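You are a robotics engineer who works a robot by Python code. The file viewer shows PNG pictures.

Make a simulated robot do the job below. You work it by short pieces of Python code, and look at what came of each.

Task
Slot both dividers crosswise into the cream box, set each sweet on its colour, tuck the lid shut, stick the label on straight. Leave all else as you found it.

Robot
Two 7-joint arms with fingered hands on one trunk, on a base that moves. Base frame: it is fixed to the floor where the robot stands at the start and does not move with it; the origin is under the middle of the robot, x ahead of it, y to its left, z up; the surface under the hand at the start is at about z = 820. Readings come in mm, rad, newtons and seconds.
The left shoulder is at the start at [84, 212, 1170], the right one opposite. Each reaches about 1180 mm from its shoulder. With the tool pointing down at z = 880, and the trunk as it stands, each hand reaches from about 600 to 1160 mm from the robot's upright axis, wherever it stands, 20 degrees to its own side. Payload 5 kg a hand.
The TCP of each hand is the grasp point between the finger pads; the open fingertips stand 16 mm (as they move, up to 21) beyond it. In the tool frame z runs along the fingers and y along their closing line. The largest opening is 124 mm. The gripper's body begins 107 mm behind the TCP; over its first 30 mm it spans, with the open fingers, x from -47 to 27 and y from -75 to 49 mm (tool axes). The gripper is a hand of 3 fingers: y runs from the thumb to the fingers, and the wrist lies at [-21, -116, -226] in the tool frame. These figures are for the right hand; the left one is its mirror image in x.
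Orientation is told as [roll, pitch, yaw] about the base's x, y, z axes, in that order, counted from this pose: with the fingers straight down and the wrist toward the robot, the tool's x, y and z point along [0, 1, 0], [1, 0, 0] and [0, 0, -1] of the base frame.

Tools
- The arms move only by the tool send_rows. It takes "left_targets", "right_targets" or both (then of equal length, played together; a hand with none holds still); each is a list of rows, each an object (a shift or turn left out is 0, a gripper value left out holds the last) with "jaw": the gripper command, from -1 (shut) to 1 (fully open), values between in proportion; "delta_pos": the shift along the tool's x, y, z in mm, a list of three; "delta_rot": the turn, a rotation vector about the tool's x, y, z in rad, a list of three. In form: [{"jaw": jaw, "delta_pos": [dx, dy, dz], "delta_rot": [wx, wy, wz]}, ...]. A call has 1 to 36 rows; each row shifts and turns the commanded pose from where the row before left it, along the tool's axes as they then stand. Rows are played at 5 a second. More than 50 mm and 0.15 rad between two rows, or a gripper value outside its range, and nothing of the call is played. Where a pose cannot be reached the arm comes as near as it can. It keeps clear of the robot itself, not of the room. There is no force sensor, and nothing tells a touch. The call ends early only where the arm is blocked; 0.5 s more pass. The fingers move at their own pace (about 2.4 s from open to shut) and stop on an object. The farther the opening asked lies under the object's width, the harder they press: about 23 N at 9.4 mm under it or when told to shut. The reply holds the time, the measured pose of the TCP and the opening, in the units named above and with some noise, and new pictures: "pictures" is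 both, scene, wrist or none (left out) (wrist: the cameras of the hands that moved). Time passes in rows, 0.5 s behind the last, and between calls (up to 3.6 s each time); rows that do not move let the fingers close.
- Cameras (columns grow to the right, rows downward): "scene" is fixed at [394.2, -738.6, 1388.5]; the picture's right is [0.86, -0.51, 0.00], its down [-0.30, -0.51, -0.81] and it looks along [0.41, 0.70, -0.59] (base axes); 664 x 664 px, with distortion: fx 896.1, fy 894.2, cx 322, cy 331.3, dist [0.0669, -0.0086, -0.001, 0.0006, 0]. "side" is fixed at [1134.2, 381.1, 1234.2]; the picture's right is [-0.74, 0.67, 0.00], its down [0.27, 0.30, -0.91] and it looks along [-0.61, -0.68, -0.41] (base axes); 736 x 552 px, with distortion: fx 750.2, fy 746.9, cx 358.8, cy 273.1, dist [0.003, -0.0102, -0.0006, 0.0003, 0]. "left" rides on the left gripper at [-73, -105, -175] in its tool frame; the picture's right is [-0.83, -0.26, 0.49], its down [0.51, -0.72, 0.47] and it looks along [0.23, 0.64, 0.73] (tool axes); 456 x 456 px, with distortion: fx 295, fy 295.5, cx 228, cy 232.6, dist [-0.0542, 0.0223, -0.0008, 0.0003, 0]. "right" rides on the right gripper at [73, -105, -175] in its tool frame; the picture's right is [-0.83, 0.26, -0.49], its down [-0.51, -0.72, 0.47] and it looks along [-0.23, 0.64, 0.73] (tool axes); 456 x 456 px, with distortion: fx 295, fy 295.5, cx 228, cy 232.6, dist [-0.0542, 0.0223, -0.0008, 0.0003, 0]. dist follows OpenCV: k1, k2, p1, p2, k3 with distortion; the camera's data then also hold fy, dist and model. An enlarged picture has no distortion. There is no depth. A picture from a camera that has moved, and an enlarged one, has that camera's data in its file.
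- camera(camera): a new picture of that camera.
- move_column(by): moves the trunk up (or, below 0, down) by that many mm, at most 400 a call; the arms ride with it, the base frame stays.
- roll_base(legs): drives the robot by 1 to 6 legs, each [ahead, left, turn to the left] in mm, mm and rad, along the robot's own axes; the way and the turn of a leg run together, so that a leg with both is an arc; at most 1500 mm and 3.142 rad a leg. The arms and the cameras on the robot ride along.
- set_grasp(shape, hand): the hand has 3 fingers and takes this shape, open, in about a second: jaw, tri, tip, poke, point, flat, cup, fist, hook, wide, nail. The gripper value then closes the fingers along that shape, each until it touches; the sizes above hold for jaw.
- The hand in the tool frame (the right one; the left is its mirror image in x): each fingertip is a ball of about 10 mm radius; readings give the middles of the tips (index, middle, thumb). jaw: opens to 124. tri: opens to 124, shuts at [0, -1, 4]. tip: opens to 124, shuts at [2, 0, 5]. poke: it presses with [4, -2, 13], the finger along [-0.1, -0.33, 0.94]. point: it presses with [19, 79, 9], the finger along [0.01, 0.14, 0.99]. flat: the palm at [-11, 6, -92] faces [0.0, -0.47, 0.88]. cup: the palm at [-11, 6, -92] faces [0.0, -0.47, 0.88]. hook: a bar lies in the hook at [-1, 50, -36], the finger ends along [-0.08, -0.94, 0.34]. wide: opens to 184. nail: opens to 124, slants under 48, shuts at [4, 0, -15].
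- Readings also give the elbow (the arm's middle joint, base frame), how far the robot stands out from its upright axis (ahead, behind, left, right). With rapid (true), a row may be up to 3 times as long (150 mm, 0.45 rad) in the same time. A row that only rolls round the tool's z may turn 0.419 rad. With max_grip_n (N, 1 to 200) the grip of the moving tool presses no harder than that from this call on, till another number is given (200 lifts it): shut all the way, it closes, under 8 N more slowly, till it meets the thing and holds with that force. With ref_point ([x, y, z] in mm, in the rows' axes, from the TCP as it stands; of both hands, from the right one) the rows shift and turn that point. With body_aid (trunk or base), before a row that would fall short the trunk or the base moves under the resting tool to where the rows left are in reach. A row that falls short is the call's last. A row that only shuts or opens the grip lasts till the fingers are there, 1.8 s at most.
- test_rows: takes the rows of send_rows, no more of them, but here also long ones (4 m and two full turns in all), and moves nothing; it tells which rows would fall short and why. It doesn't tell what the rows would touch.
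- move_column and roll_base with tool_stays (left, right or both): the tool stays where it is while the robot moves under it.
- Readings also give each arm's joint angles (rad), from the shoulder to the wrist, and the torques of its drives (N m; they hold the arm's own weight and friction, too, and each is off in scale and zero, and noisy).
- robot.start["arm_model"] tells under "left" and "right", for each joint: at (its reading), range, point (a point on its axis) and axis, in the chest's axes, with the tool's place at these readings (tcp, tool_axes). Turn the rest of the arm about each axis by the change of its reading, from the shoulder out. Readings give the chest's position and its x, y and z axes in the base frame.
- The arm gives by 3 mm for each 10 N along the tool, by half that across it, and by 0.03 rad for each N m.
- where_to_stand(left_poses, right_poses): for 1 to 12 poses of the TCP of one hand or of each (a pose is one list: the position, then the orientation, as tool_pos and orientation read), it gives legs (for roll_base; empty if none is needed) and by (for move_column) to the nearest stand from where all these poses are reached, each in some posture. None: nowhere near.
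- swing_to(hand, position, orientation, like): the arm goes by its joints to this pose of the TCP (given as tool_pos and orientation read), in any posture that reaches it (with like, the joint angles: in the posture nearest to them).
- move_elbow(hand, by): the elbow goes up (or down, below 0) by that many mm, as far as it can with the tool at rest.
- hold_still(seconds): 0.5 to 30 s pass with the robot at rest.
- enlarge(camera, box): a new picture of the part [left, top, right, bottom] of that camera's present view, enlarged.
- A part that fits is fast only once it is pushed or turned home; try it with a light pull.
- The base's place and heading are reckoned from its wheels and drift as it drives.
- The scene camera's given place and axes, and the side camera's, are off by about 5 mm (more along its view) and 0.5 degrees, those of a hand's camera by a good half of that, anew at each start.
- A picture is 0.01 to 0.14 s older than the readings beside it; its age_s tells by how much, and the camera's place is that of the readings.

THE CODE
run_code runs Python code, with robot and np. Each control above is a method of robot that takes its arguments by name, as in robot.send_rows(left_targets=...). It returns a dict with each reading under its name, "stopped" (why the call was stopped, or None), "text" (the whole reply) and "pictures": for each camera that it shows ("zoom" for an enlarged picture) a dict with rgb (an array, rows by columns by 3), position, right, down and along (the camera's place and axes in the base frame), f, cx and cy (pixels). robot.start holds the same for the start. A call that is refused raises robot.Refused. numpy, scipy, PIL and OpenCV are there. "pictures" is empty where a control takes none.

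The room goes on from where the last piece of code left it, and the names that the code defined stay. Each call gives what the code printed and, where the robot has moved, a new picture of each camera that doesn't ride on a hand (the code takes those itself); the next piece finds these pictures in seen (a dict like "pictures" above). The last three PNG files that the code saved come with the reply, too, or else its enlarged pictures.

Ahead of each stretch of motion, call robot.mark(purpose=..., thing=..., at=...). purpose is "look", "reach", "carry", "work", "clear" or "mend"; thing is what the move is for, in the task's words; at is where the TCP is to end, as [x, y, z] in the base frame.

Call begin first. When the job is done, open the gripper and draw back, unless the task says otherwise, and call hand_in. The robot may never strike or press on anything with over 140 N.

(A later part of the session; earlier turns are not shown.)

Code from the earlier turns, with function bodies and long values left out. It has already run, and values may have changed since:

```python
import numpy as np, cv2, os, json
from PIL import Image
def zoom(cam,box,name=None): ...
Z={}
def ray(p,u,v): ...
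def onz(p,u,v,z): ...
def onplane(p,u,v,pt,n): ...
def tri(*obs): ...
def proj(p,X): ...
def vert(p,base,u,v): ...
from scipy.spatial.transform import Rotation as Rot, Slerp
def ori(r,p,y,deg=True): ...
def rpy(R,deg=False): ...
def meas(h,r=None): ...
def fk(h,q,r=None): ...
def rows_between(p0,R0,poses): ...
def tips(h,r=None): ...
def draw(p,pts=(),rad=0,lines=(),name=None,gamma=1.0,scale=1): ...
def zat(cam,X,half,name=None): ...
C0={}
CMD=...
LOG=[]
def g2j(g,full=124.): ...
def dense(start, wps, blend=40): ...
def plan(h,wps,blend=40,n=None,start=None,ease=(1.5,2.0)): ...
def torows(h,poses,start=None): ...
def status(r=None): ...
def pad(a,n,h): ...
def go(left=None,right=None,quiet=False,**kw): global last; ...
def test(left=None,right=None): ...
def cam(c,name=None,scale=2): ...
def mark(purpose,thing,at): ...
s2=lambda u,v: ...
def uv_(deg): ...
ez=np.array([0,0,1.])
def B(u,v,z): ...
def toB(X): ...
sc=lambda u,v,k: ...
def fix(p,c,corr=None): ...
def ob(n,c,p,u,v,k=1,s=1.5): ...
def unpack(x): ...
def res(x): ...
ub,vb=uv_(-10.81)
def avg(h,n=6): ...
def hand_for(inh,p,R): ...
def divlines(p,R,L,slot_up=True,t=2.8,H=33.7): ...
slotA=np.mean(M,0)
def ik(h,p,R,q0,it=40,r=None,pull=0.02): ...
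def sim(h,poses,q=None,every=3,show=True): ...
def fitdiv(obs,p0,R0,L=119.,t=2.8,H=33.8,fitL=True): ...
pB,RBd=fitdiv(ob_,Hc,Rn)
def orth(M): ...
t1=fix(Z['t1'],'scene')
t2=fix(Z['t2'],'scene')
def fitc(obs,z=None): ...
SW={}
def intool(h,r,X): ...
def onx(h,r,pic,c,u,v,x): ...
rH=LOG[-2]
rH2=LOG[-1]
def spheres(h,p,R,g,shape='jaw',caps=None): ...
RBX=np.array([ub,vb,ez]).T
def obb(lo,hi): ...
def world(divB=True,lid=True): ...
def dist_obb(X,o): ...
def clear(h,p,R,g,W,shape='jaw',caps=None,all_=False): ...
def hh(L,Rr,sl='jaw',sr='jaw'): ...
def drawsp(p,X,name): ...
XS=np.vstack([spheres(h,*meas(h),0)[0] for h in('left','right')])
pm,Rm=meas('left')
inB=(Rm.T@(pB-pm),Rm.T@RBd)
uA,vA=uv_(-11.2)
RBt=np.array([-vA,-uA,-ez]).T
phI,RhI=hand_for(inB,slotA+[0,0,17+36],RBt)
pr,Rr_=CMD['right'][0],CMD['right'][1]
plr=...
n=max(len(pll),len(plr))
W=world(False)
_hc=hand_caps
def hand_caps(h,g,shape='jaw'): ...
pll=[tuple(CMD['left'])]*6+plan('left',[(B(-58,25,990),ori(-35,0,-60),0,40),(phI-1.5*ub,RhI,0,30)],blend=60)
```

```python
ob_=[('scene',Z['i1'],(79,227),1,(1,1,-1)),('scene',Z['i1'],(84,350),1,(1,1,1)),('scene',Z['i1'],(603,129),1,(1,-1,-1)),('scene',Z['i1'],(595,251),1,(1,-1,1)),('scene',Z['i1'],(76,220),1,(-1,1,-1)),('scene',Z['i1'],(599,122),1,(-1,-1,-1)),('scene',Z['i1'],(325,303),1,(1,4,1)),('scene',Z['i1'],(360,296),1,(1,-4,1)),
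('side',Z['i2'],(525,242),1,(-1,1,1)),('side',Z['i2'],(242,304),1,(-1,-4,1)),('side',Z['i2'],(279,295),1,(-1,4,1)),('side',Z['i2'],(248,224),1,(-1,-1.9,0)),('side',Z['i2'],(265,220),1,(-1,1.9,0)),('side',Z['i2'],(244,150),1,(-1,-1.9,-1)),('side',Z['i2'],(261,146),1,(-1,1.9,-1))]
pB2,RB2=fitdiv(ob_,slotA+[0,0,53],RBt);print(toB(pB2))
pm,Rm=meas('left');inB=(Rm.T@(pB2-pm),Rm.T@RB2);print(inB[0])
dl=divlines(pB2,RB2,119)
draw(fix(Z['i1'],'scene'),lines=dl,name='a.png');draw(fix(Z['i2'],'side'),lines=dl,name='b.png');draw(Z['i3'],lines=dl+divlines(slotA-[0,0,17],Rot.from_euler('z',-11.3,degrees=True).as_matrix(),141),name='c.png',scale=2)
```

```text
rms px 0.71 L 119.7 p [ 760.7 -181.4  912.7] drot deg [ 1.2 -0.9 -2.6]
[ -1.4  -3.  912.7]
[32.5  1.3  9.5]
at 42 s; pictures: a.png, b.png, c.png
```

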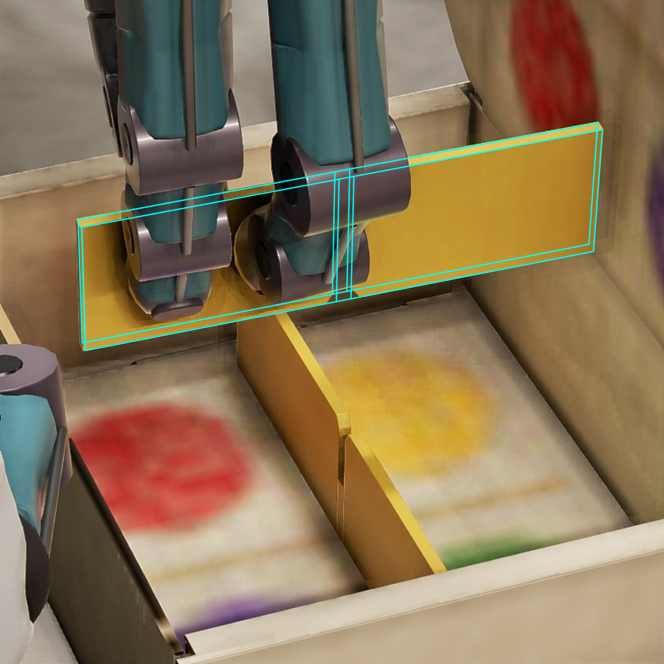

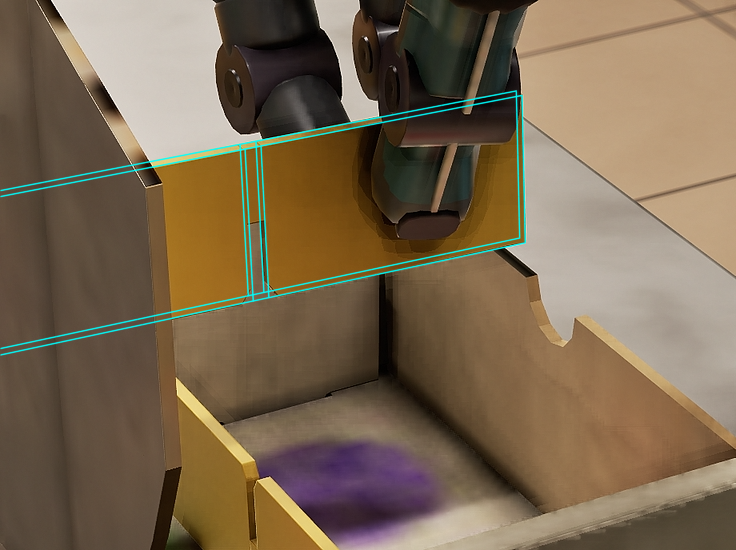

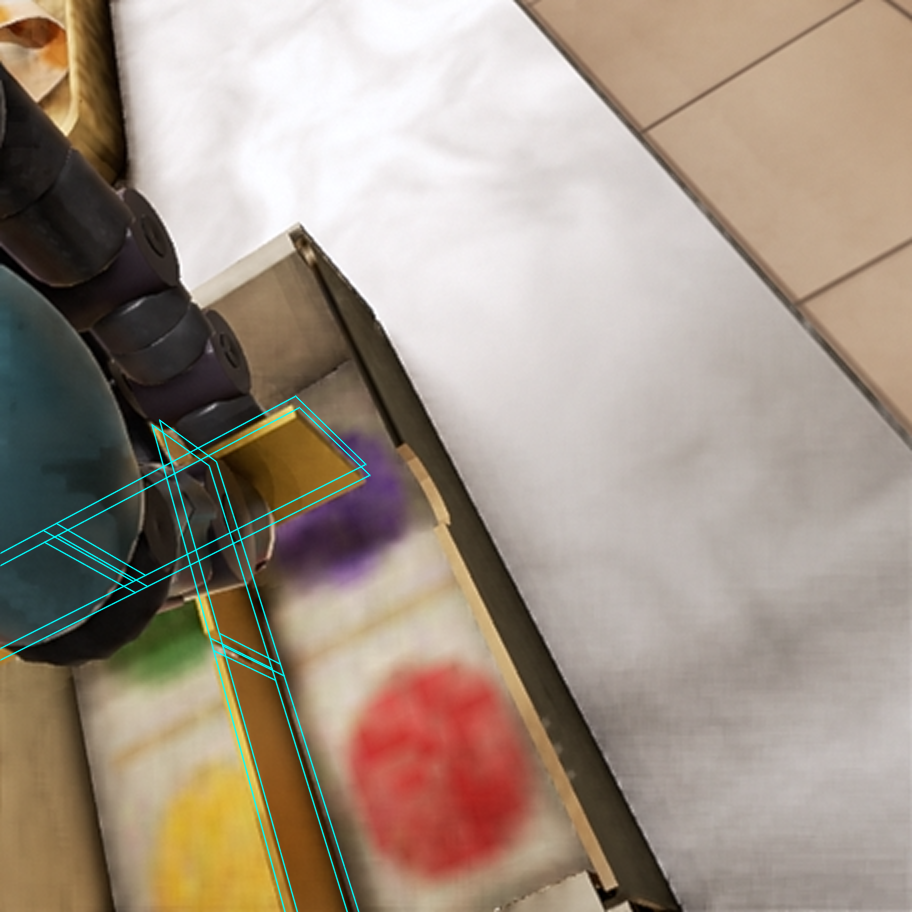

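```python
def cmd_for(h,ph,Rh,k=1.):
    pm,Rm=meas(h);ep=pm-CMD[h][0];eR=Rot.from_matrix(Rm@CMD[h][1].T).as_rotvec()
    return ph-k*ep,Rot.from_rotvec(-k*eR).as_matrix()@Rh
ph,Rh=hand_for(inB,slotA+[0,0,17+3],RBt);pc,Rc=cmd_for('left',ph,Rh)
print(toB(pc),rpy(Rc,True))
pl=plan('left',[(pc+[0,0,18],Rc,0,10),(pc,None,0,9)],blend=5)
mark('carry','short divider',pc)
go(left=pl)
Z['i4']=zoom('scene',[285,305,435,425],'a.png');Z['i5']=zoom('side',[215,290,335,380],'b.png')
Z['i6']=zoom('left',[170,200,370,400]);draw(Z['i6'],name='c.png',scale=2,gamma=.7)
```

```text
[-28.9   0.1 886.2] [ -0.3  -4.  -99.8]
left pos [ 734.2 -173.1  885.7] rpy [ -0.3  -4.  -99.9] err [-0.   0.1 -0.5] [ 0.1 -0.  -0. ] gap 0.0 elbow [504.5, 264.2, 947.6] 
   q [1.595, 0.169, -0.885, 1.426, 1.412, -1.47, -0.737] tau [42.31, -4.29, 11.55, 7.79, 0.81, 1.41, -0.01] 
   tips [[-9.2, 7.6, 4.9], [14.9, 8.6, 3.8], [-0.5, -9.3, 3.8]]
right pos [ 567.  -221.6  980.5] rpy [75.1  0.2 -5.2] err [-0.6 -1.3  0.5] [ 0.1  0.2 -0.2] gap 57.5 elbow [55.8, -666.0, 1019.8] 
   q [0.138, 1.237, 0.199, 2.306, 1.859, -0.307, 0.724] tau [8.53, 26.3, 14.69, 7.9, 0.57, 1.45, -0.2] 
   tips [[7.8, 39.8, 4.9], [-14.8, 40.2, 5.0], [-0.2, -41.3, 4.5]]
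t 43.7 chest [67.1, -0.2, 1179.0] base [1.4, 3.6, -0.002] stopped None
at 44 s; pictures: scene, side, a.png, b.png, c.png
```

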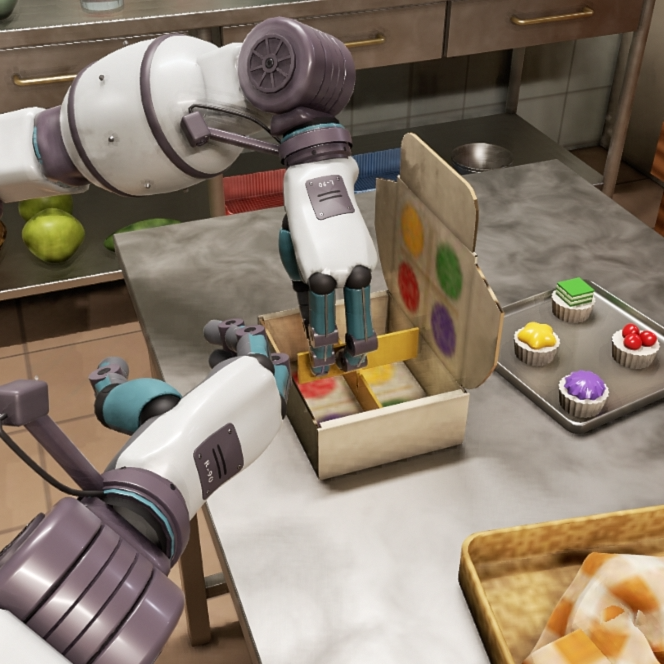

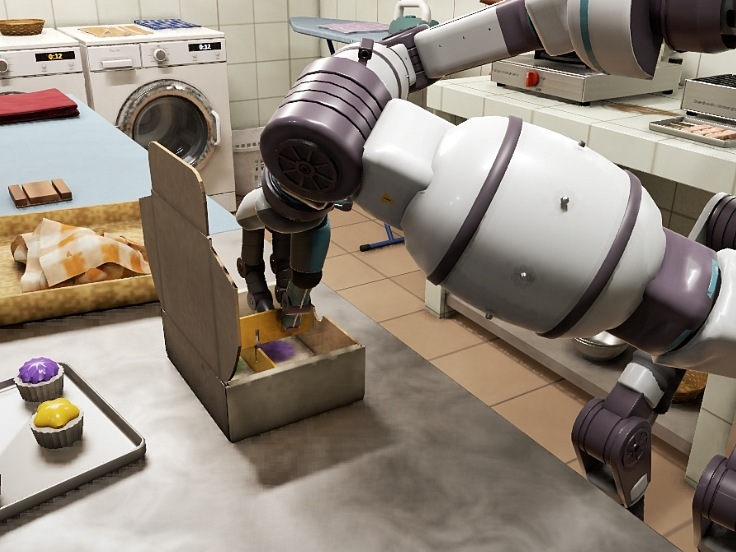

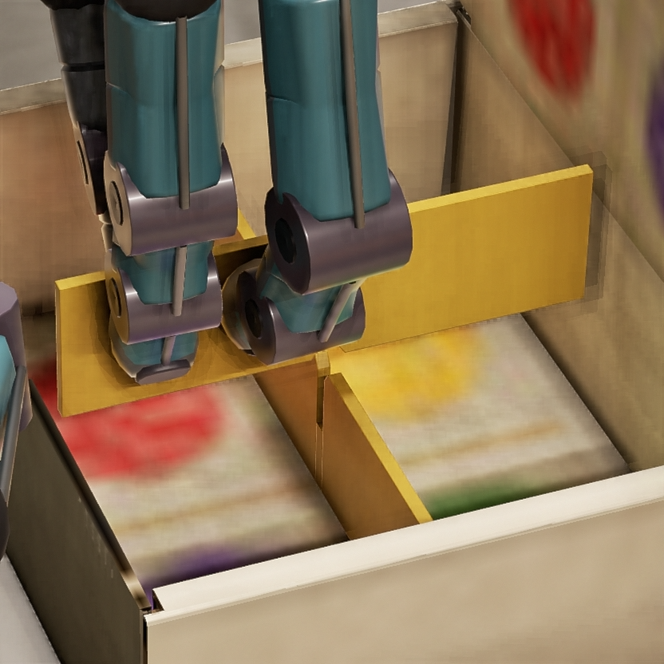

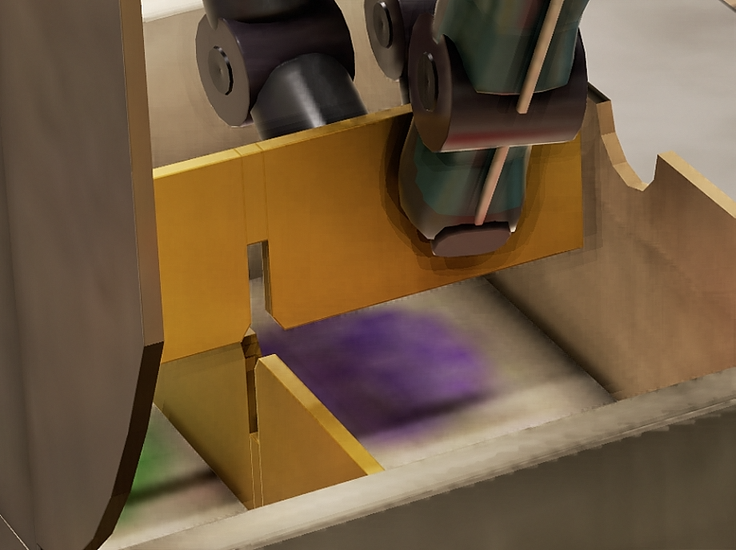

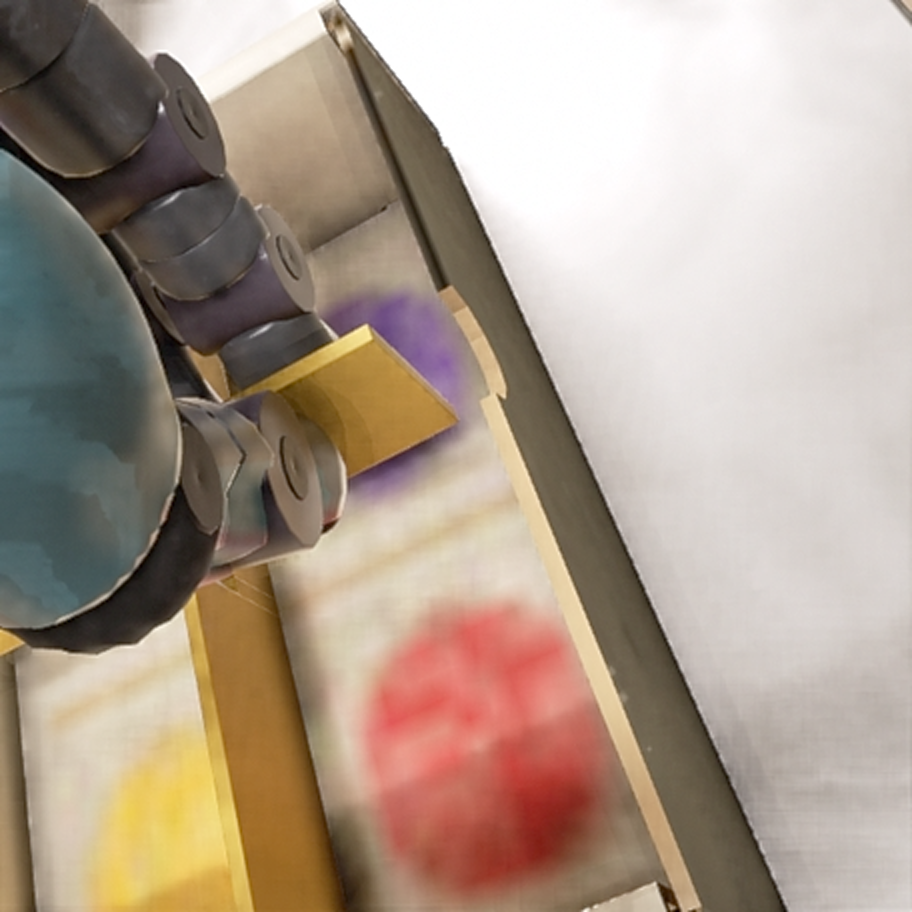

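```python
ob_=[('scene',Z['i4'],(58,289),1,(1,1,-1)),('scene',Z['i4'],(63,417),1,(1,1,1)),('scene',Z['i4'],(593,171),1,(1,-1,-1)),('scene',Z['i4'],(584,298),1,(1,-1,1)),('scene',Z['i4'],(55,281),1,(-1,1,-1)),('scene',Z['i4'],(588,164),1,(-1,-1,-1)),('scene',Z['i4'],(346,352),1,(1,-4,1)),
('side',Z['i5'],(582,246),1,(-1,1,1)),('side',Z['i5'],(241,341),1,(-1,-4,1)),('side',Z['i5'],(286,329),1,(-1,4,1)),('side',Z['i5'],(247,244),1,(-1,-1.9,0)),('side',Z['i5'],(268,240),1,(-1,1.9,0)),('side',Z['i5'],(242,156),1,(-1,-1.9,-1)),('side',Z['i5'],(264,151),1,(-1,1.9,-1))]
pB3,RB3=fitdiv(ob_,slotA+[0,0,20],RBt,L=119.7);print(toB(pB3),'mouth',toB(pB3+RB3[:,2]*17),'slot A',toB(slotA))
```

```text
rms px 0.92 L 119.9 p [ 764.5 -179.3  876.9] drot deg [-0.4  0.1  0.3]
[  2.   -0.2 876.9] mouth [  1.9  -0.3 859.9] slot A [  2.3  -0.5 857. ]
at 44 s; pictures: none, as the robot has not moved
```

```python
p0,R0_=CMD['left'][0].copy(),CMD['left'][1]
tg=p0+0.3*ub-0.2*vb+[0,0,-38.0]
pl=plan('left',[(p0+0.3*ub-0.2*vb+[0,0,-12],None,0,4),(tg,None,0,7)],blend=0,ease=(1,2))
mark('work','short divider',tg)
go(left=pl)
Z['i7']=zoom('scene',[285,315,435,435],'a.png');Z['i8']=zoom('side',[215,300,335,390],'b.png')
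Z['i9']=zoom('left',[170,200,370,400]);draw(Z['i9'],name='c.png',scale=2,gamma=.7)
```

```text
left pos [ 734.2 -172.9  849.4] rpy [ -0.3  -4.  -99.9] err [-0.3  0.6  1.2] [ 0.  0. -0.] gap 0.0 elbow [498.8, 268.2, 932.1] 
   q [1.562, 0.176, -0.909, 1.41, 1.401, -1.428, -0.773] tau [39.41, -4.48, 9.52, 6.63, 0.61, 0.99, -0.15] 
   tips [[-9.2, 7.6, 4.9], [14.9, 8.6, 3.8], [-0.5, -9.3, 3.8]]
right pos [ 566.8 -221.5  980.7] rpy [75.1  0.2 -5.2] err [-0.8 -1.2  0.7] [ 0.1  0.2 -0.2] gap 57.5 elbow [55.8, -666.0, 1019.8] 
   q [0.138, 1.239, 0.199, 2.306, 1.859, -0.307, 0.724] tau [8.69, 26.41, 14.35, 8.31, 0.51, 1.43, -0.17] 
   tips [[7.8, 39.8, 4.9], [-14.8, 40.2, 5.0], [-0.2, -41.3, 4.5]]
t 45.7 chest [66.7, 0.4, 1178.3] base [1.4, 3.6, -0.002] stopped None
at 46 s; pictures: scene, side, a.png, b.png, c.png
```

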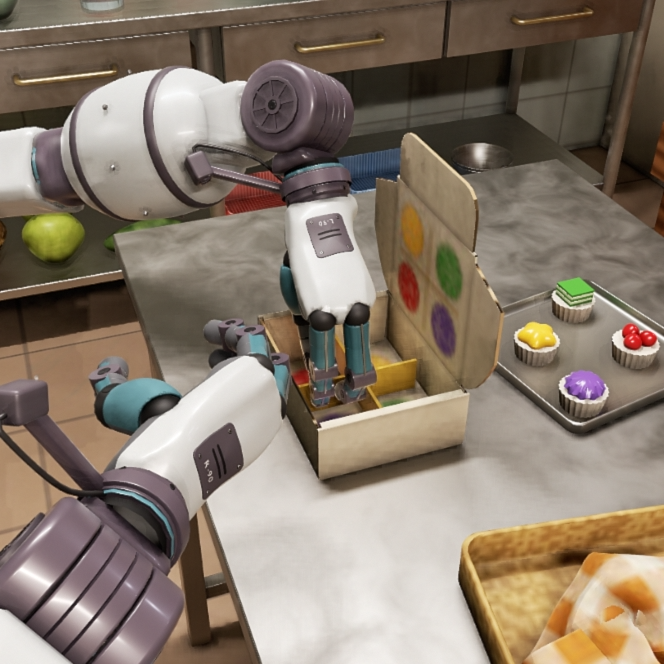

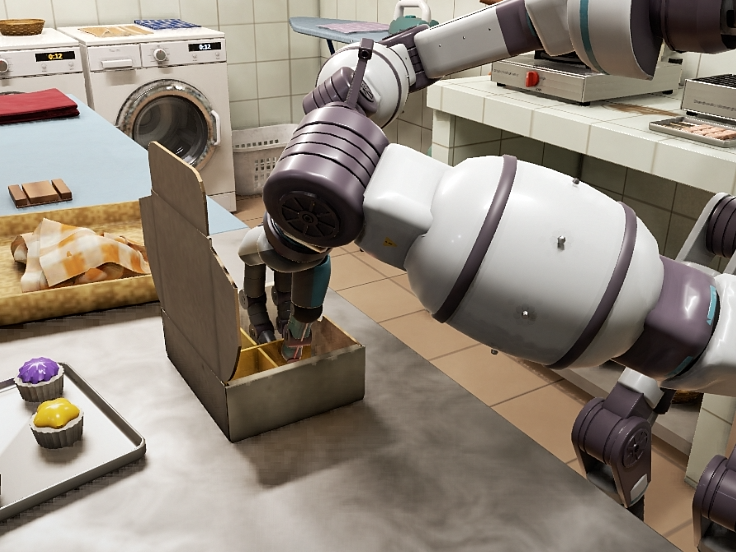

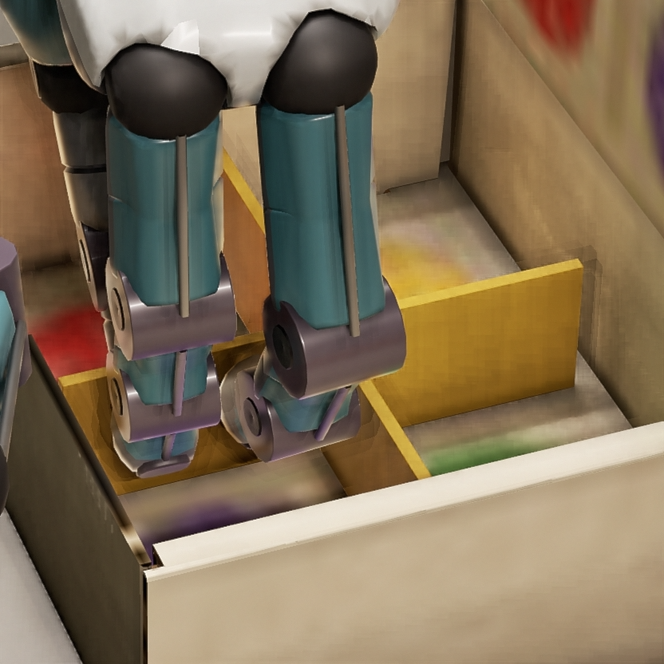

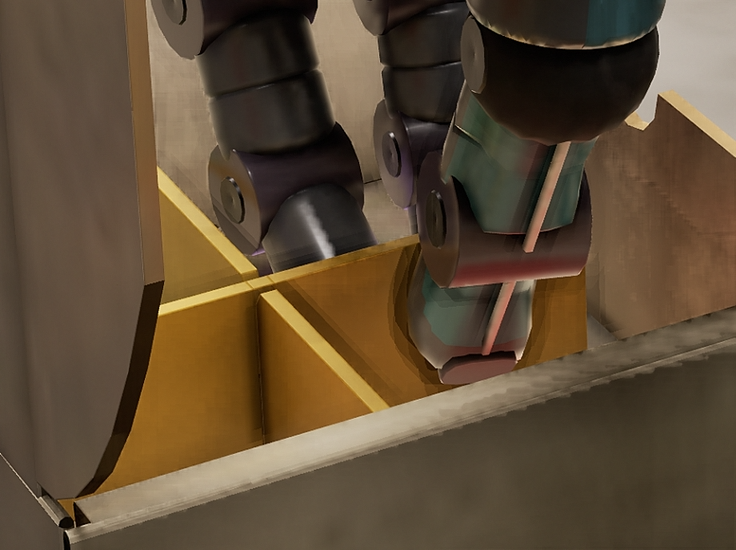

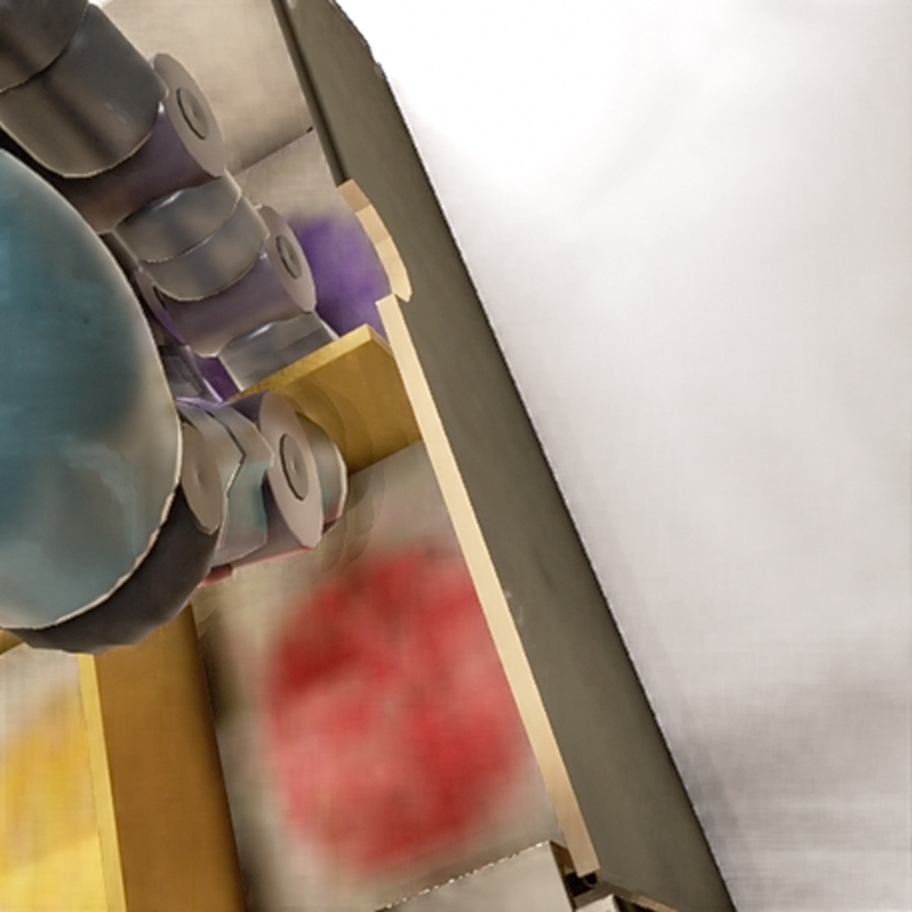

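```python
p0,R0_=CMD['left'][0].copy(),CMD['left'][1]
park=B(-70,215,975);Rp=ori(-15,0,-65)
pl0=[(p0+[0,0,.8],R0_,5.),(p0+[0,0,1],R0_,12.),(p0+[0,0,2],R0_,18.)]
pl=plan('left',[(p0+[0,0,30],None,20,16),(p0+[0,0,95]-5*ub,None,24,35),(park,Rp,50,45)],blend=[5,45],start=list(pl0[-1]))
W=world();print([clear('left',*x,W) for x in pl[::2]])
r=test(left=pl0+pl)
if 'every row is in reach' in r['text']:
    mark('clear','short divider',park)
    go(left=pl0+pl,quiet=True)
    mark('reach','purple sweet',SW['purple']+[0,0,8])
    last=robot.set_grasp(shape='tip',hand='right');LOG.append(last);CMD['right'][2]=124.;status()
    Z['j1']=zoom('scene',[250,300,480,490],'a.png')
    Z['j2']=zat('scene',meas('right')[0],150,'b.png');Z['j3']=zat('side',meas('right')[0],130,'c.png')
```

```text
[(2.1, 'A', 'mdip'), (20.1, 'front', 'itip'), (53.9, 'front', 'itip'), (61.4, 'flap', 'palm2'), (68.3, 'wings', 'mpip'), (84.6, 'wings', 'mpip')]
14 rows: every row is in reach
left fingertips at the last pose, as now bent (base frame): [[727.0, 36.0, 973.0], [749.0, 44.0, 968.0], [728.0, 54.0, 973.0]]
left pos [732.4  46.5 976. ] rpy [-15.1   0.1 -64.9] err [-1.8  0.9  1. ] [0.  0.1 0.1] gap 49.8 elbow [459.5, 435.5, 968.1] 
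   q [1.574, 0.531, -0.693, 1.67, 1.491, -1.559, -0.147] tau [39.09, 4.54, 12.55, 5.43, 0.79, 1.57, -0.13] 
   tips [[-9.1, 34.3, 5.4], [16.5, 33.6, 5.3], [0.1, -35.4, 3.1]]
right pos [ 567.  -221.7  980.5] rpy [75.1  0.2 -5.2] err [-0.6 -1.4  0.5] [ 0.1  0.2 -0.2] gap 117.4 elbow [53.5, -665.2, 1018.5] 
   q [0.138, 1.237, 0.197, 2.306, 1.859, -0.307, 0.723] tau [8.47, 27.31, 14.72, 8.47, 0.48, 1.46, -0.09] 
   tips [[-0.5, 69.8, 3.3], [-12.5, -3.6, -53.3], [-0.1, -71.4, 2.8]]
t 50.6 chest [67.4, 1.4, 1180.2] base [1.4, 3.6, -0.002] stopped None
at 51 s; pictures: scene, side, a.png, b.png, c.png
```

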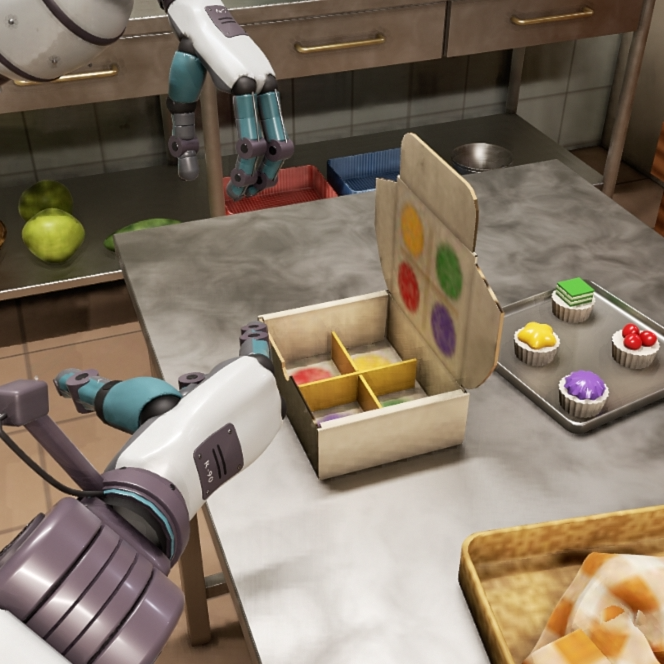

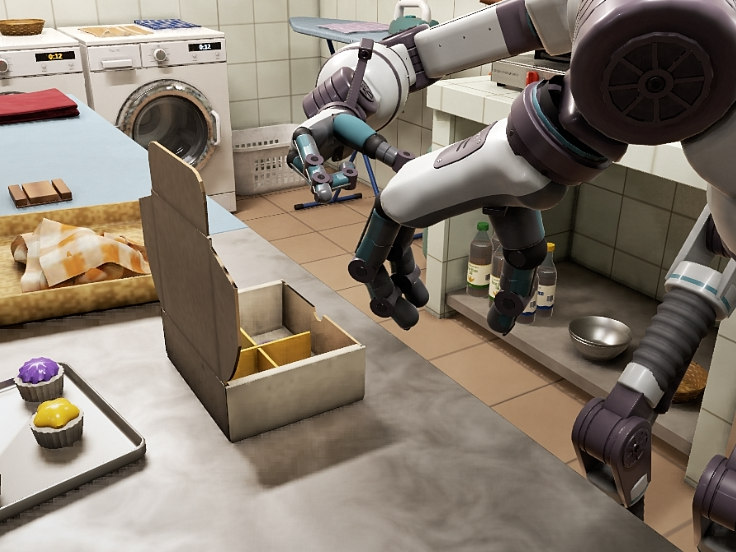

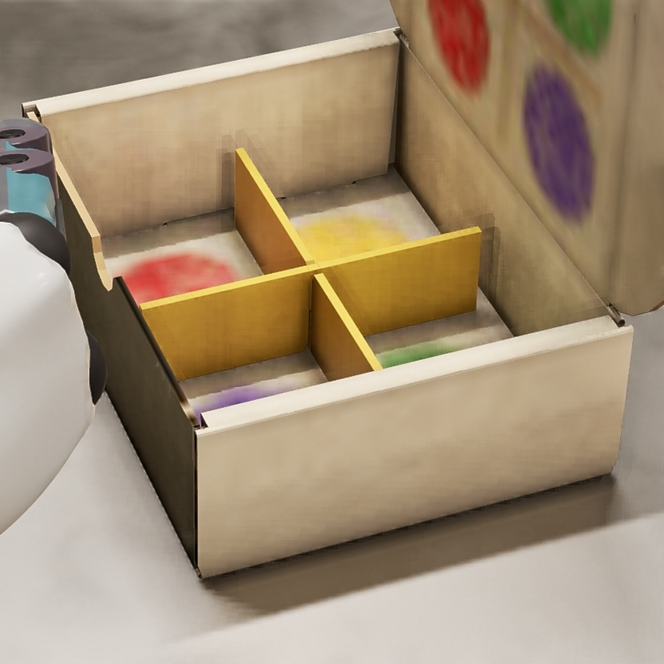

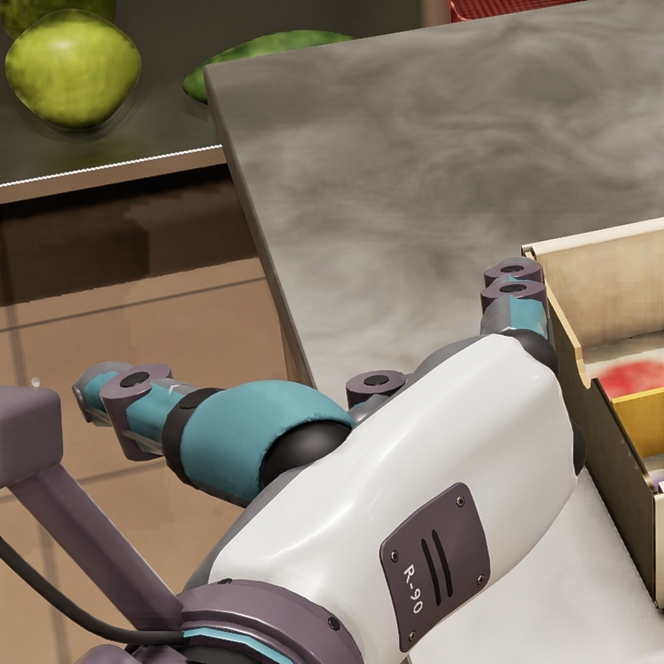

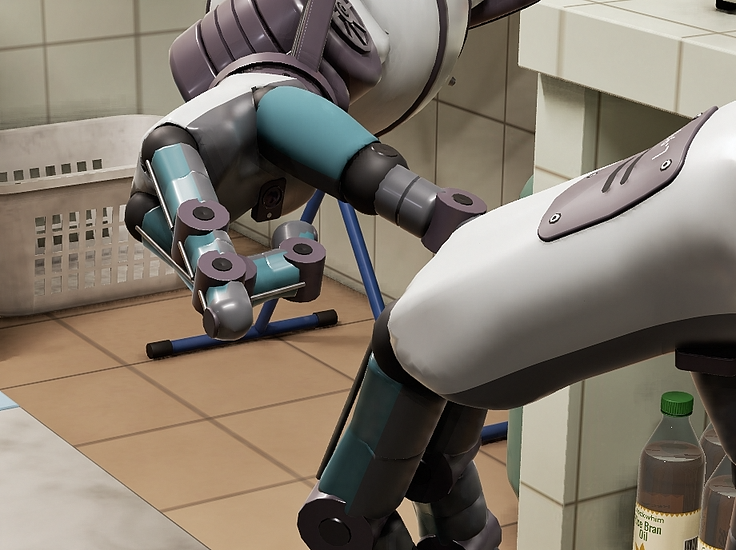

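```python
for n,a,b in [('idx DIP',(513,270),(222,264)),('idx PIP',(514,289),(204,212)),('mid DIP',(376,381),(300,249)),('th IP',(134,380),(461,198))]:
    X,e=tri((fix(Z['j2'],'scene'),*a),(fix(Z['j3'],'side'),*b));print(n,intool('right',last,X),e)
j=fix(Z['j1'],'scene')
print('cross',[toB(onz(j,u,v,857)) for u,v in[(241,149),(316,268),(480,229),(140,306),(378,369)]], 'box',[toB(onz(j,u,v,880.4)) for u,v in[(22,105),(632,326),(197,433)]])
_hc2=hand_caps
def hand_caps(h,g,shape='jaw'):
    C=_hc2(h,g,shape)
    if shape!='tip': return C
    m=np.array([-1,1,1]) if h=='left' else np.ones(3);out=[]
    I=lambda xs,ps:np.array([np.interp(g,xs,[p[k] for p in ps]) for k in range(3)])
    it=np.array([1,9.5+g/2,4.3]);idp=I([0,32,118],[(3,18,-11.5),(3,32,-12),(1,62,-14.5)]);ipp=I([0,32,118],[(6,30,-41),(6,39,-42),(4,52,-44)])
    rep={'itip':(it,idp),'idip':(idp,idp),'imid':(idp,ipp),'ipip':(ipp,ipp),'iprox':(ipp,np.array([12,20,-80.]))}
    for n,a,b,r in C:
        if n in rep: a,b=rep[n][0]*m,rep[n][1]*m
        out.append((n,a,b,r))
    mt=np.array([-12.5,-3.6,-53.3]);md=np.array([-14,4,-35.]);mp=np.array([-17,37,-36.]);mc=np.array([-22,38,-82.])
    return out+[(n,a*m,b*m,r) for n,a,b,r in[('mtip',mt,md,10.3),('mdip',md,md,12),('mmid',md,mp,10),('mpip',mp,mp,13),('mprox',mp,mc,12.5)]]
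from scipy.optimize import minimize
DISC={'red':(-32,39.5),'yellow':(32,39.5),'green':(32,-39),'purple':(-32,-39)}
W=world();del W['floor'],W['table']
def Rtool(yaw,tx,ty): return ori(0,0,yaw-10.81)@Rot.from_euler('YX',[ty,tx],degrees=True).as_matrix()
def best(h,cell,g,zt,yaws,off=5,txm=10,shape='tip'):
    X0,nm=spheres(h,np.zeros(3),np.eye(3),g,shape);X0[:,:3]-=[0.5*(1 if h=='right' else -1),-.3,3.7]
    def cl(x,full=False):
        R=Rtool(*x[:3]);X=X0.copy();X[:,:3]=X0[:,:3]@R.T+B(DISC[cell][0]+x[3],DISC[cell][1]+x[4],zt)
        ds={k:dist_obb(X,o) for k,o in W.items()}
        if full: return sorted([(round(float(d.min()),1),k,nm[d.argmin()]) for k,d in ds.items()])[:4]
        m=np.array([d.min() for d in ds.values()]);return np.log(np.exp(-m*2).sum())/2+0.0005*x[2]**2
    out=[]
    for y in yaws:
        for ty in(-15,0,15):
            s=minimize(cl,[y,0,ty,0,0],method='Powell',bounds=[(y-15,y+15),(-txm,txm),(-40,40),(-off,off),(-off,off)],options={'xtol':.2,'ftol':.01})
            out.append((s.fun,s.x))
    out.sort(key=lambda a:a[0]);return out[0][1],cl(out[0][1],True)
for cell in DISC:
    for yaws in([45,75,105],[135],[-45],[0]):
        x,c=best('right',cell,43,851.5,yaws);print(cell,x,c)
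```

```text
idx DIP [ 12.2  64.1 -14.6] [0.0, 0.0]
idx PIP [ 17.9  54.  -44.3] [0.0, 0.0]
mid DIP [ -3.9   6.4 -37.1] [0.9, 0.9]
th IP [ 13.7 -66.3 -24.7] [0.5, 0.5]
cross [array([  2.4,  69.1, 857. ]), array([  2.2,  -1.6, 857. ]), array([ 61.5,  -1.2, 857. ]), array([-58.3,  -0.2, 857. ]), array([  1.5, -55.2, 857. ])] box [array([-70.2,  88.8, 880.4]), array([ 70.6, -88.1, 880.4]), array([-70.1, -87.8, 880.4])]
red [50.7  2.4 12.6  0.1 -0. ] [(0.6, 'B', 'ttip'), (0.7, 'A', 'idip'), (0.7, 'lwall', 'idip'), (0.9, 'front', 'tip')]
red [122.9   1.5 -11.1   4.4   1.1] [(-0.5, 'lwall', 'idip'), (-0.4, 'B', 'ttip'), (0.2, 'front', 'imid'), (0.3, 'A', 'ttip')]
red [-52.2   3.5   1.3   1.2  -2.9] [(-0.9, 'B', 'itip'), (-0.9, 'lwall', 'tip'), (-0.8, 'A', 'itip'), (-0.8, 'front', 'tip')]
red [ 9.1 -0.  -0.   0.   2.6] [(-11.2, 'front', 'ttip'), (-9.7, 'A', 'itip'), (17.9, 'lwall', 'idip'), (25.3, 'B', 'ttip')]
yellow [ 57.1  -8.2 -12.1   2.   -0. ] [(-3.2, 'lwall', 'idip'), (-3.1, 'B', 'ttip'), (-2.9, 'A', 'ttip'), (-2.5, 'lid', 'mpip')]
yellow [132.7  -1.6  17.8   0.    1.8] [(-17.8, 'wings', 'palm2'), (-16.5, 'lid', 'palm1'), (-10.4, 'back', 'tmid'), (-8.6, 'lwall', 'mpip')]
yellow [-54.    2.   18.6   4.4  -0.6] [(-0.6, 'B', 'idip'), (-0.4, 'A', 'ttip'), (-0.3, 'back', 'idip'), (-0.3, 'lwall', 'tip')]
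yellow [-1.9 -8.7 12.2 -4.9 -0.8] [(-6.3, 'A', 'ttip'), (-5.5, 'lid', 'ipip'), (-5.5, 'wings', 'ipip'), (-4.8, 'back', 'idip')]
green [ 54.   -3.3 -25.1   4.9  -0.8] [(-2.1, 'A', 'ttip'), (-2.0, 'B', 'itip'), (-1.9, 'rwall', 'tip'), (-0.9, 'lid', 'mpip')]
green [127.5   9.9  29.3   4.7   1.6] [(-17.2, 'lid', 'palm2'), (-17.2, 'wings', 'palm2'), (-13.4, 'back', 'tip'), (-6.8, 'B', 'idip')]
green [-54.7  -5.8   7.6   3.8  -2.2] [(-1.4, 'rwall', 'idip'), (-1.1, 'B', 'ttip'), (-1.0, 'A', 'ttip'), (-0.6, 'lid', 'ipip')]
green [ -3.5  -2.6 -14.8  -0.    0.3] [(-12.7, 'lid', 'ipip'), (-12.7, 'wings', 'ipip'), (-12.2, 'back', 'idip'), (-10.9, 'A', 'ttip')]
purple [48.9  1.6  3.2  2.5  2. ] [(-1.1, 'B', 'itip'), (-1.1, 'rwall', 'tip'), (-1.0, 'A', 'itip'), (-0.9, 'front', 'tip')]
purple [130.   -2.9  -4.2   0.8   4.2] [(-1.4, 'B', 'itip'), (-1.4, 'rwall', 'tmid'), (-1.1, 'A', 'ttip'), (-1.1, 'front', 'imid')]
purple [-52.7  -3.4 -14.4  -0.3  -4.5] [(0.6, 'A', 'itip'), (0.6, 'B', 'ttip'), (0.6, 'rwall', 'idip'), (0.7, 'front', 'tip')]
purple [ 9.1 -0.  -0.   0.   1.1] [(-11.2, 'front', 'ttip'), (-9.7, 'A', 'itip'), (18.0, 'B', 'idip'), (18.1, 'rwall', 'mdip')]
at 51 s; pictures: none, as the robot has not moved
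```

```python
def arm_spheres(pts):
    w=pts[5];d=pts[4]-pts[5];d=d/np.linalg.norm(d);out=[]
    for s,r in[(0,52),(50,45),(90,55),(130,68),(160,73),(190,74),(220,68),(250,55),(300,48),(350,45)]: out.append(np.r_[w+d*s,r])
    for s in np.linspace(0,1,4): out.append(np.r_[pts[4]+(pts[3]-pts[4])*s,50])
    for s in np.linspace(0,1,8): out.append(np.r_[pts[3]+(pts[1]-pts[3])*s,55])
    return np.array(out)
Z['k1']=zoom('side',[0,0,736,552]);Z['k2']=zoom('scene',[0,0,664,664])
XS=np.vstack([arm_spheres(fk(h,last[h+'_joint angles'])[2]) for h in('left','right')])
drawsp(fix(Z['k1'],'side'),XS,'a.png');drawsp(fix(Z['k2'],'scene'),XS,'b.png')
for z in(849,851):
    rb=[toB(onz(t2,u,v,z))-toB(SW['red']) for u,v in[(470,94),(568,138),(481,156)]];print('red balls',z,rb,[np.degrees(np.arctan2(x[1],x[0])).round() for x in rb])
st=[toB(onz(t1,u,v,848.5))-toB(SW['yellow']) for u,v in[(109,432),(205,497),(340,463),(318,392),(192,356)]];print('star',st,[np.degrees(np.arctan2(x[1],x[0])).round() for x in st])
for k in('green','red'): SW[k][2]=843.6
Wl={k:v for k,v in world().items() if k in('lid','flap','wings','rwall','back')}
TILT={'red':(2,10),'yellow':(-8,-12),'green':(-3,-22),'purple':(1,0)}
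PINCH=np.array([.5,-.3,3.7])
for k in TILT:
    for yaw in(50,70,90,110):
        R=Rtool(yaw,*TILT[k]);p=np.r_[SW[k][:2],852]-R@PINCH
        pl=plan('right',[(B(-40,-260,980),Rtool(55,0,0),60),(B(170,-250,960),R,60),(p+[0,0,60],R,55),(p,R,55)],blend=60)
        o=sim('right',pl,show=False);q,pts=o[-1];pp=fk('right',q)[0]
        A_=arm_spheres(pts)
        print(k,yaw,'err %.0f'%np.linalg.norm(pp-p),np.round(q,2).tolist(),'elbow',pts[3],'hand',clear('right',p,R,55,Wl,'tip'),'arm %.0f'%min(dist_obb(A_,o_).min() for o_ in Wl.values()))
```

```text
red balls 849 [array([ 0.9, 11.2,  5.4]), array([ 9. , -5.6,  5.4]), array([-8.2, -4.8,  5.4])] [np.float64(85.0), np.float64(-32.0), np.float64(-150.0)]
red balls 851 [array([-1.1,  9. ,  7.4]), array([ 7. , -7.7,  7.4]), array([-10.2,  -7. ,   7.4])] [np.float64(97.0), np.float64(-48.0), np.float64(-146.0)]
star [array([-20. ,   4.4,   5. ]), array([-14.3, -17.1,   5. ]), array([ 11.7, -16.6,   5. ]), array([19.1,  2.3,  5. ]), array([ 4.5, 18.9,  5. ])] [np.float64(168.0), np.float64(-130.0), np.float64(-55.0), np.float64(7.0), np.float64(77.0)]
red 50 err 6 [1.95, 0.26, -0.8, 0.22, 1.39, -1.23, -0.83] elbow [ 550.3 -309.4 1112.2] hand (94.4, 'flap', 'cam') arm 18
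red 70 err 57 [2.02, 0.33, -1.42, 0.19, 2.13, -1.38, -1.18] elbow [ 545.1 -332.2 1113.8] hand (128.4, 'flap', 'cam') arm 46
red 90 err 105 [2.04, 0.4, -1.53, 0.25, 2.28, -1.55, -1.49] elbow [ 529.  -362.4 1072.7] hand (163.2, 'wings', 'cam') arm 51
red 110 err 95 [2.05, 0.4, -1.56, 0.41, 2.2, -1.55, -1.68] elbow [ 534.6 -365.4 1111.2] hand (191.6, 'lid', 'ipip') arm 47
yellow 50 err 0 [1.5, 0.57, -0.7, 1.37, 0.95, -1.08, -0.31] elbow [ 435.2 -450.4  947.2] hand (-33.0, 'flap', 'wrist') arm -27
yellow 70 err 0 [1.53, 0.55, -0.66, 1.22, 1.27, -1.15, -0.82] elbow [ 448.7 -440.5  958.7] hand (-9.6, 'wings', 'stalk') arm 2
yellow 90 err 0 [1.62, 0.49, -0.65, 0.99, 1.48, -1.33, -1.27] elbow [ 477.1 -414.1  984.1] hand (-0.3, 'wings', 'cam') arm 4
yellow 110 err 0 [1.77, 0.38, -0.71, 0.66, 1.6, -1.57, -1.69] elbow [ 517.2 -367.5 1035. ] hand (59.2, 'wings', 'cam') arm -3
green 50 err 0 [1.65, 0.38, -0.79, 1.08, 0.74, -1.05, -0.37] elbow [ 498.5 -363.4  981.9] hand (-8.6, 'lid', 'cam') arm -54
green 70 err 0 [1.66, 0.38, -0.73, 0.98, 1.07, -1.05, -0.89] elbow [ 501.7 -365.1  990.5] hand (5.4, 'lid', 'cam') arm -37
green 90 err 0 [1.73, 0.33, -0.7, 0.75, 1.33, -1.19, -1.41] elbow [ 519.9 -343.7 1018.8] hand (40.9, 'lid', 'cam') arm -35
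green 110 err 3 [1.93, 0.19, -0.75, 0.23, 1.54, -1.38, -1.98] elbow [ 555.4 -274.1 1104.2] hand (93.5, 'wings', 'cam') arm -31
purple 50 err 0 [1.59, 0.61, -0.69, 1.16, 1.19, -1.27, -0.43] elbow [ 445.7 -466.3  985.1] hand (15.6, 'wings', 'cam') arm 53
purple 70 err 0 [1.66, 0.56, -0.69, 0.98, 1.36, -1.39, -0.86] elbow [ 469.8 -443.7 1004.8] hand (30.5, 'wings', 'cam') arm 53
purple 90 err 0 [1.76, 0.47, -0.74, 0.73, 1.47, -1.55, -1.28] elbow [ 501.9 -407.3 1039. ] hand (68.1, 'wings', 'cam') arm 46
purple 110 err 0 [1.94, 0.31, -0.84, 0.27, 1.49, -1.72, -1.79] elbow [ 545.2 -328.8 1108.4] hand (94.2, 'lid', 'ipip') arm 32
at 51 s; pictures: a.png, b.png
```

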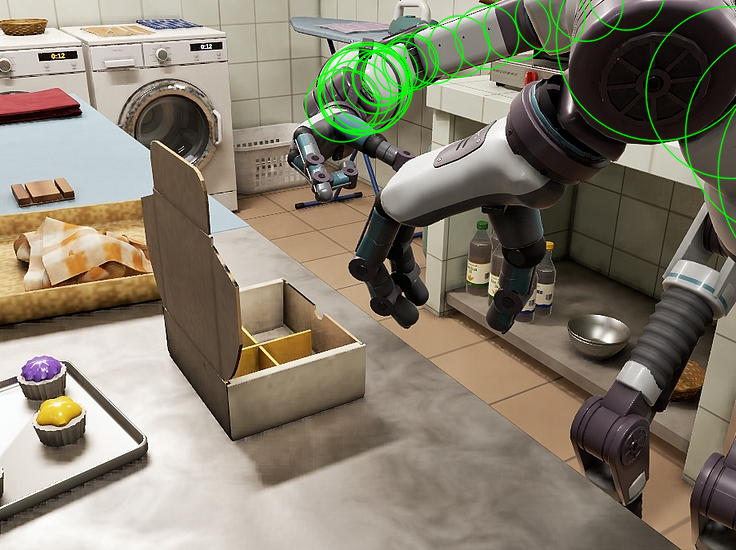

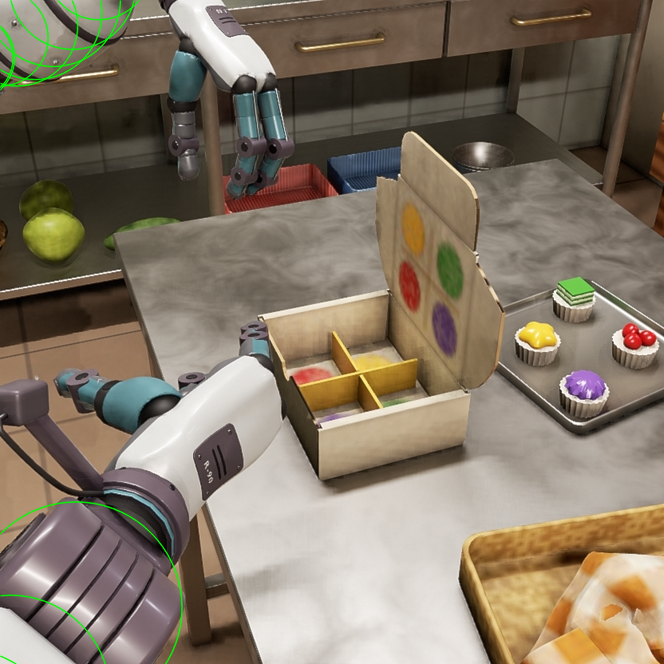

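```python
GW={'red':40,'yellow':41,'green':33,'purple':44}
def best2(h,cell,g,zt,y0,tyb,off=5,txm=8):
    X0,nm=spheres(h,np.zeros(3),np.eye(3),g,'tip');X0[:,:3]-=PINCH*[1 if h=='right' else -1,1,1]
    def cl(x,full=False):
        R=Rtool(*x[:3]);X=X0.copy();X[:,:3]=X0[:,:3]@R.T+B(DISC[cell][0]+x[3],DISC[cell][1]+x[4],zt)
        ds={k:dist_obb(X,o) for k,o in W.items()}
        if full: return sorted([(round(float(d.min()),1),k,nm[d.argmin()]) for k,d in ds.items()])[:5]
        m=np.array([d.min() for d in ds.values()]);return np.log(np.exp(-m*1.5).sum())/1.5+0.002*x[2]**2+.01*(x[3]**2+x[4]**2)
    out=[]
    for y in y0:
        s=minimize(cl,[y,0,np.mean(tyb),0,0],method='SLSQP',bounds=[(y-20,y+20),(-txm,txm),tyb,(-off,off),(-off,off)],options={'eps':.05,'maxiter':200})
        out.append((s.fun,s.x))
    out.sort(key=lambda a:a[0]);return out[0][1],cl(out[0][1],True)
for cell in DISC:
    for zt in(852,857):
        x,c=best2('right',cell,GW[cell],zt,[45,60,80],(-25,15));print(cell,zt,x,c)
```

```text
red 852 [51.1  2.3 10.8  0.6 -0.5] [(1.3, 'B', 'ttip'), (1.5, 'lwall', 'idip'), (1.6, 'A', 'itip'), (1.6, 'front', 'tip'), (29.3, 'lid', 'palm2')]
red 857 [50.1  5.5 15.  -0.1 -1.6] [(2.8, 'lwall', 'idip'), (2.9, 'A', 'itip'), (2.9, 'B', 'ttip'), (3.0, 'front', 'tip'), (22.2, 'lid', 'palm2')]
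yellow 852 [ 57.4  -7.4 -11.9   0.8  -0.3] [(-2.6, 'A', 'ttip'), (-2.6, 'B', 'ttip'), (-2.5, 'lwall', 'idip'), (-1.7, 'lid', 'mpip'), (-1.7, 'wings', 'mpip')]
yellow 857 [ 56.6  -6.4 -13.2  -0.3  -1.7] [(-1.4, 'B', 'ttip'), (-1.4, 'lwall', 'idip'), (-1.3, 'A', 'ttip'), (-0.6, 'lid', 'mpip'), (-0.6, 'wings', 'mpip')]
green 852 [ 58.3  -4.7 -16.6   1.    2.1] [(-0.6, 'A', 'ttip'), (-0.6, 'B', 'itip'), (-0.6, 'rwall', 'tip'), (0.3, 'lid', 'mpip'), (0.3, 'wings', 'mpip')]
green 857 [ 56.5  -0.8 -24.4   0.9   0.5] [(1.5, 'A', 'ttip'), (1.7, 'B', 'itip'), (1.7, 'rwall', 'tip'), (2.3, 'lid', 'mpip'), (2.3, 'wings', 'mpip')]
purple 852 [48.9  4.4  2.2  1.8  0.9] [(-1.4, 'B', 'itip'), (-1.3, 'front', 'tip'), (-1.3, 'rwall', 'tip'), (-1.1, 'A', 'itip'), (36.3, 'lid', 'palm2')]
purple 857 [48.6  8.   3.3  0.9  0.6] [(-0.0, 'B', 'itip'), (0.0, 'rwall', 'tip'), (0.1, 'front', 'tip'), (0.2, 'A', 'itip'), (32.1, 'lid', 'palm2')]
at 51 s; pictures: none, as the robot has not moved
```

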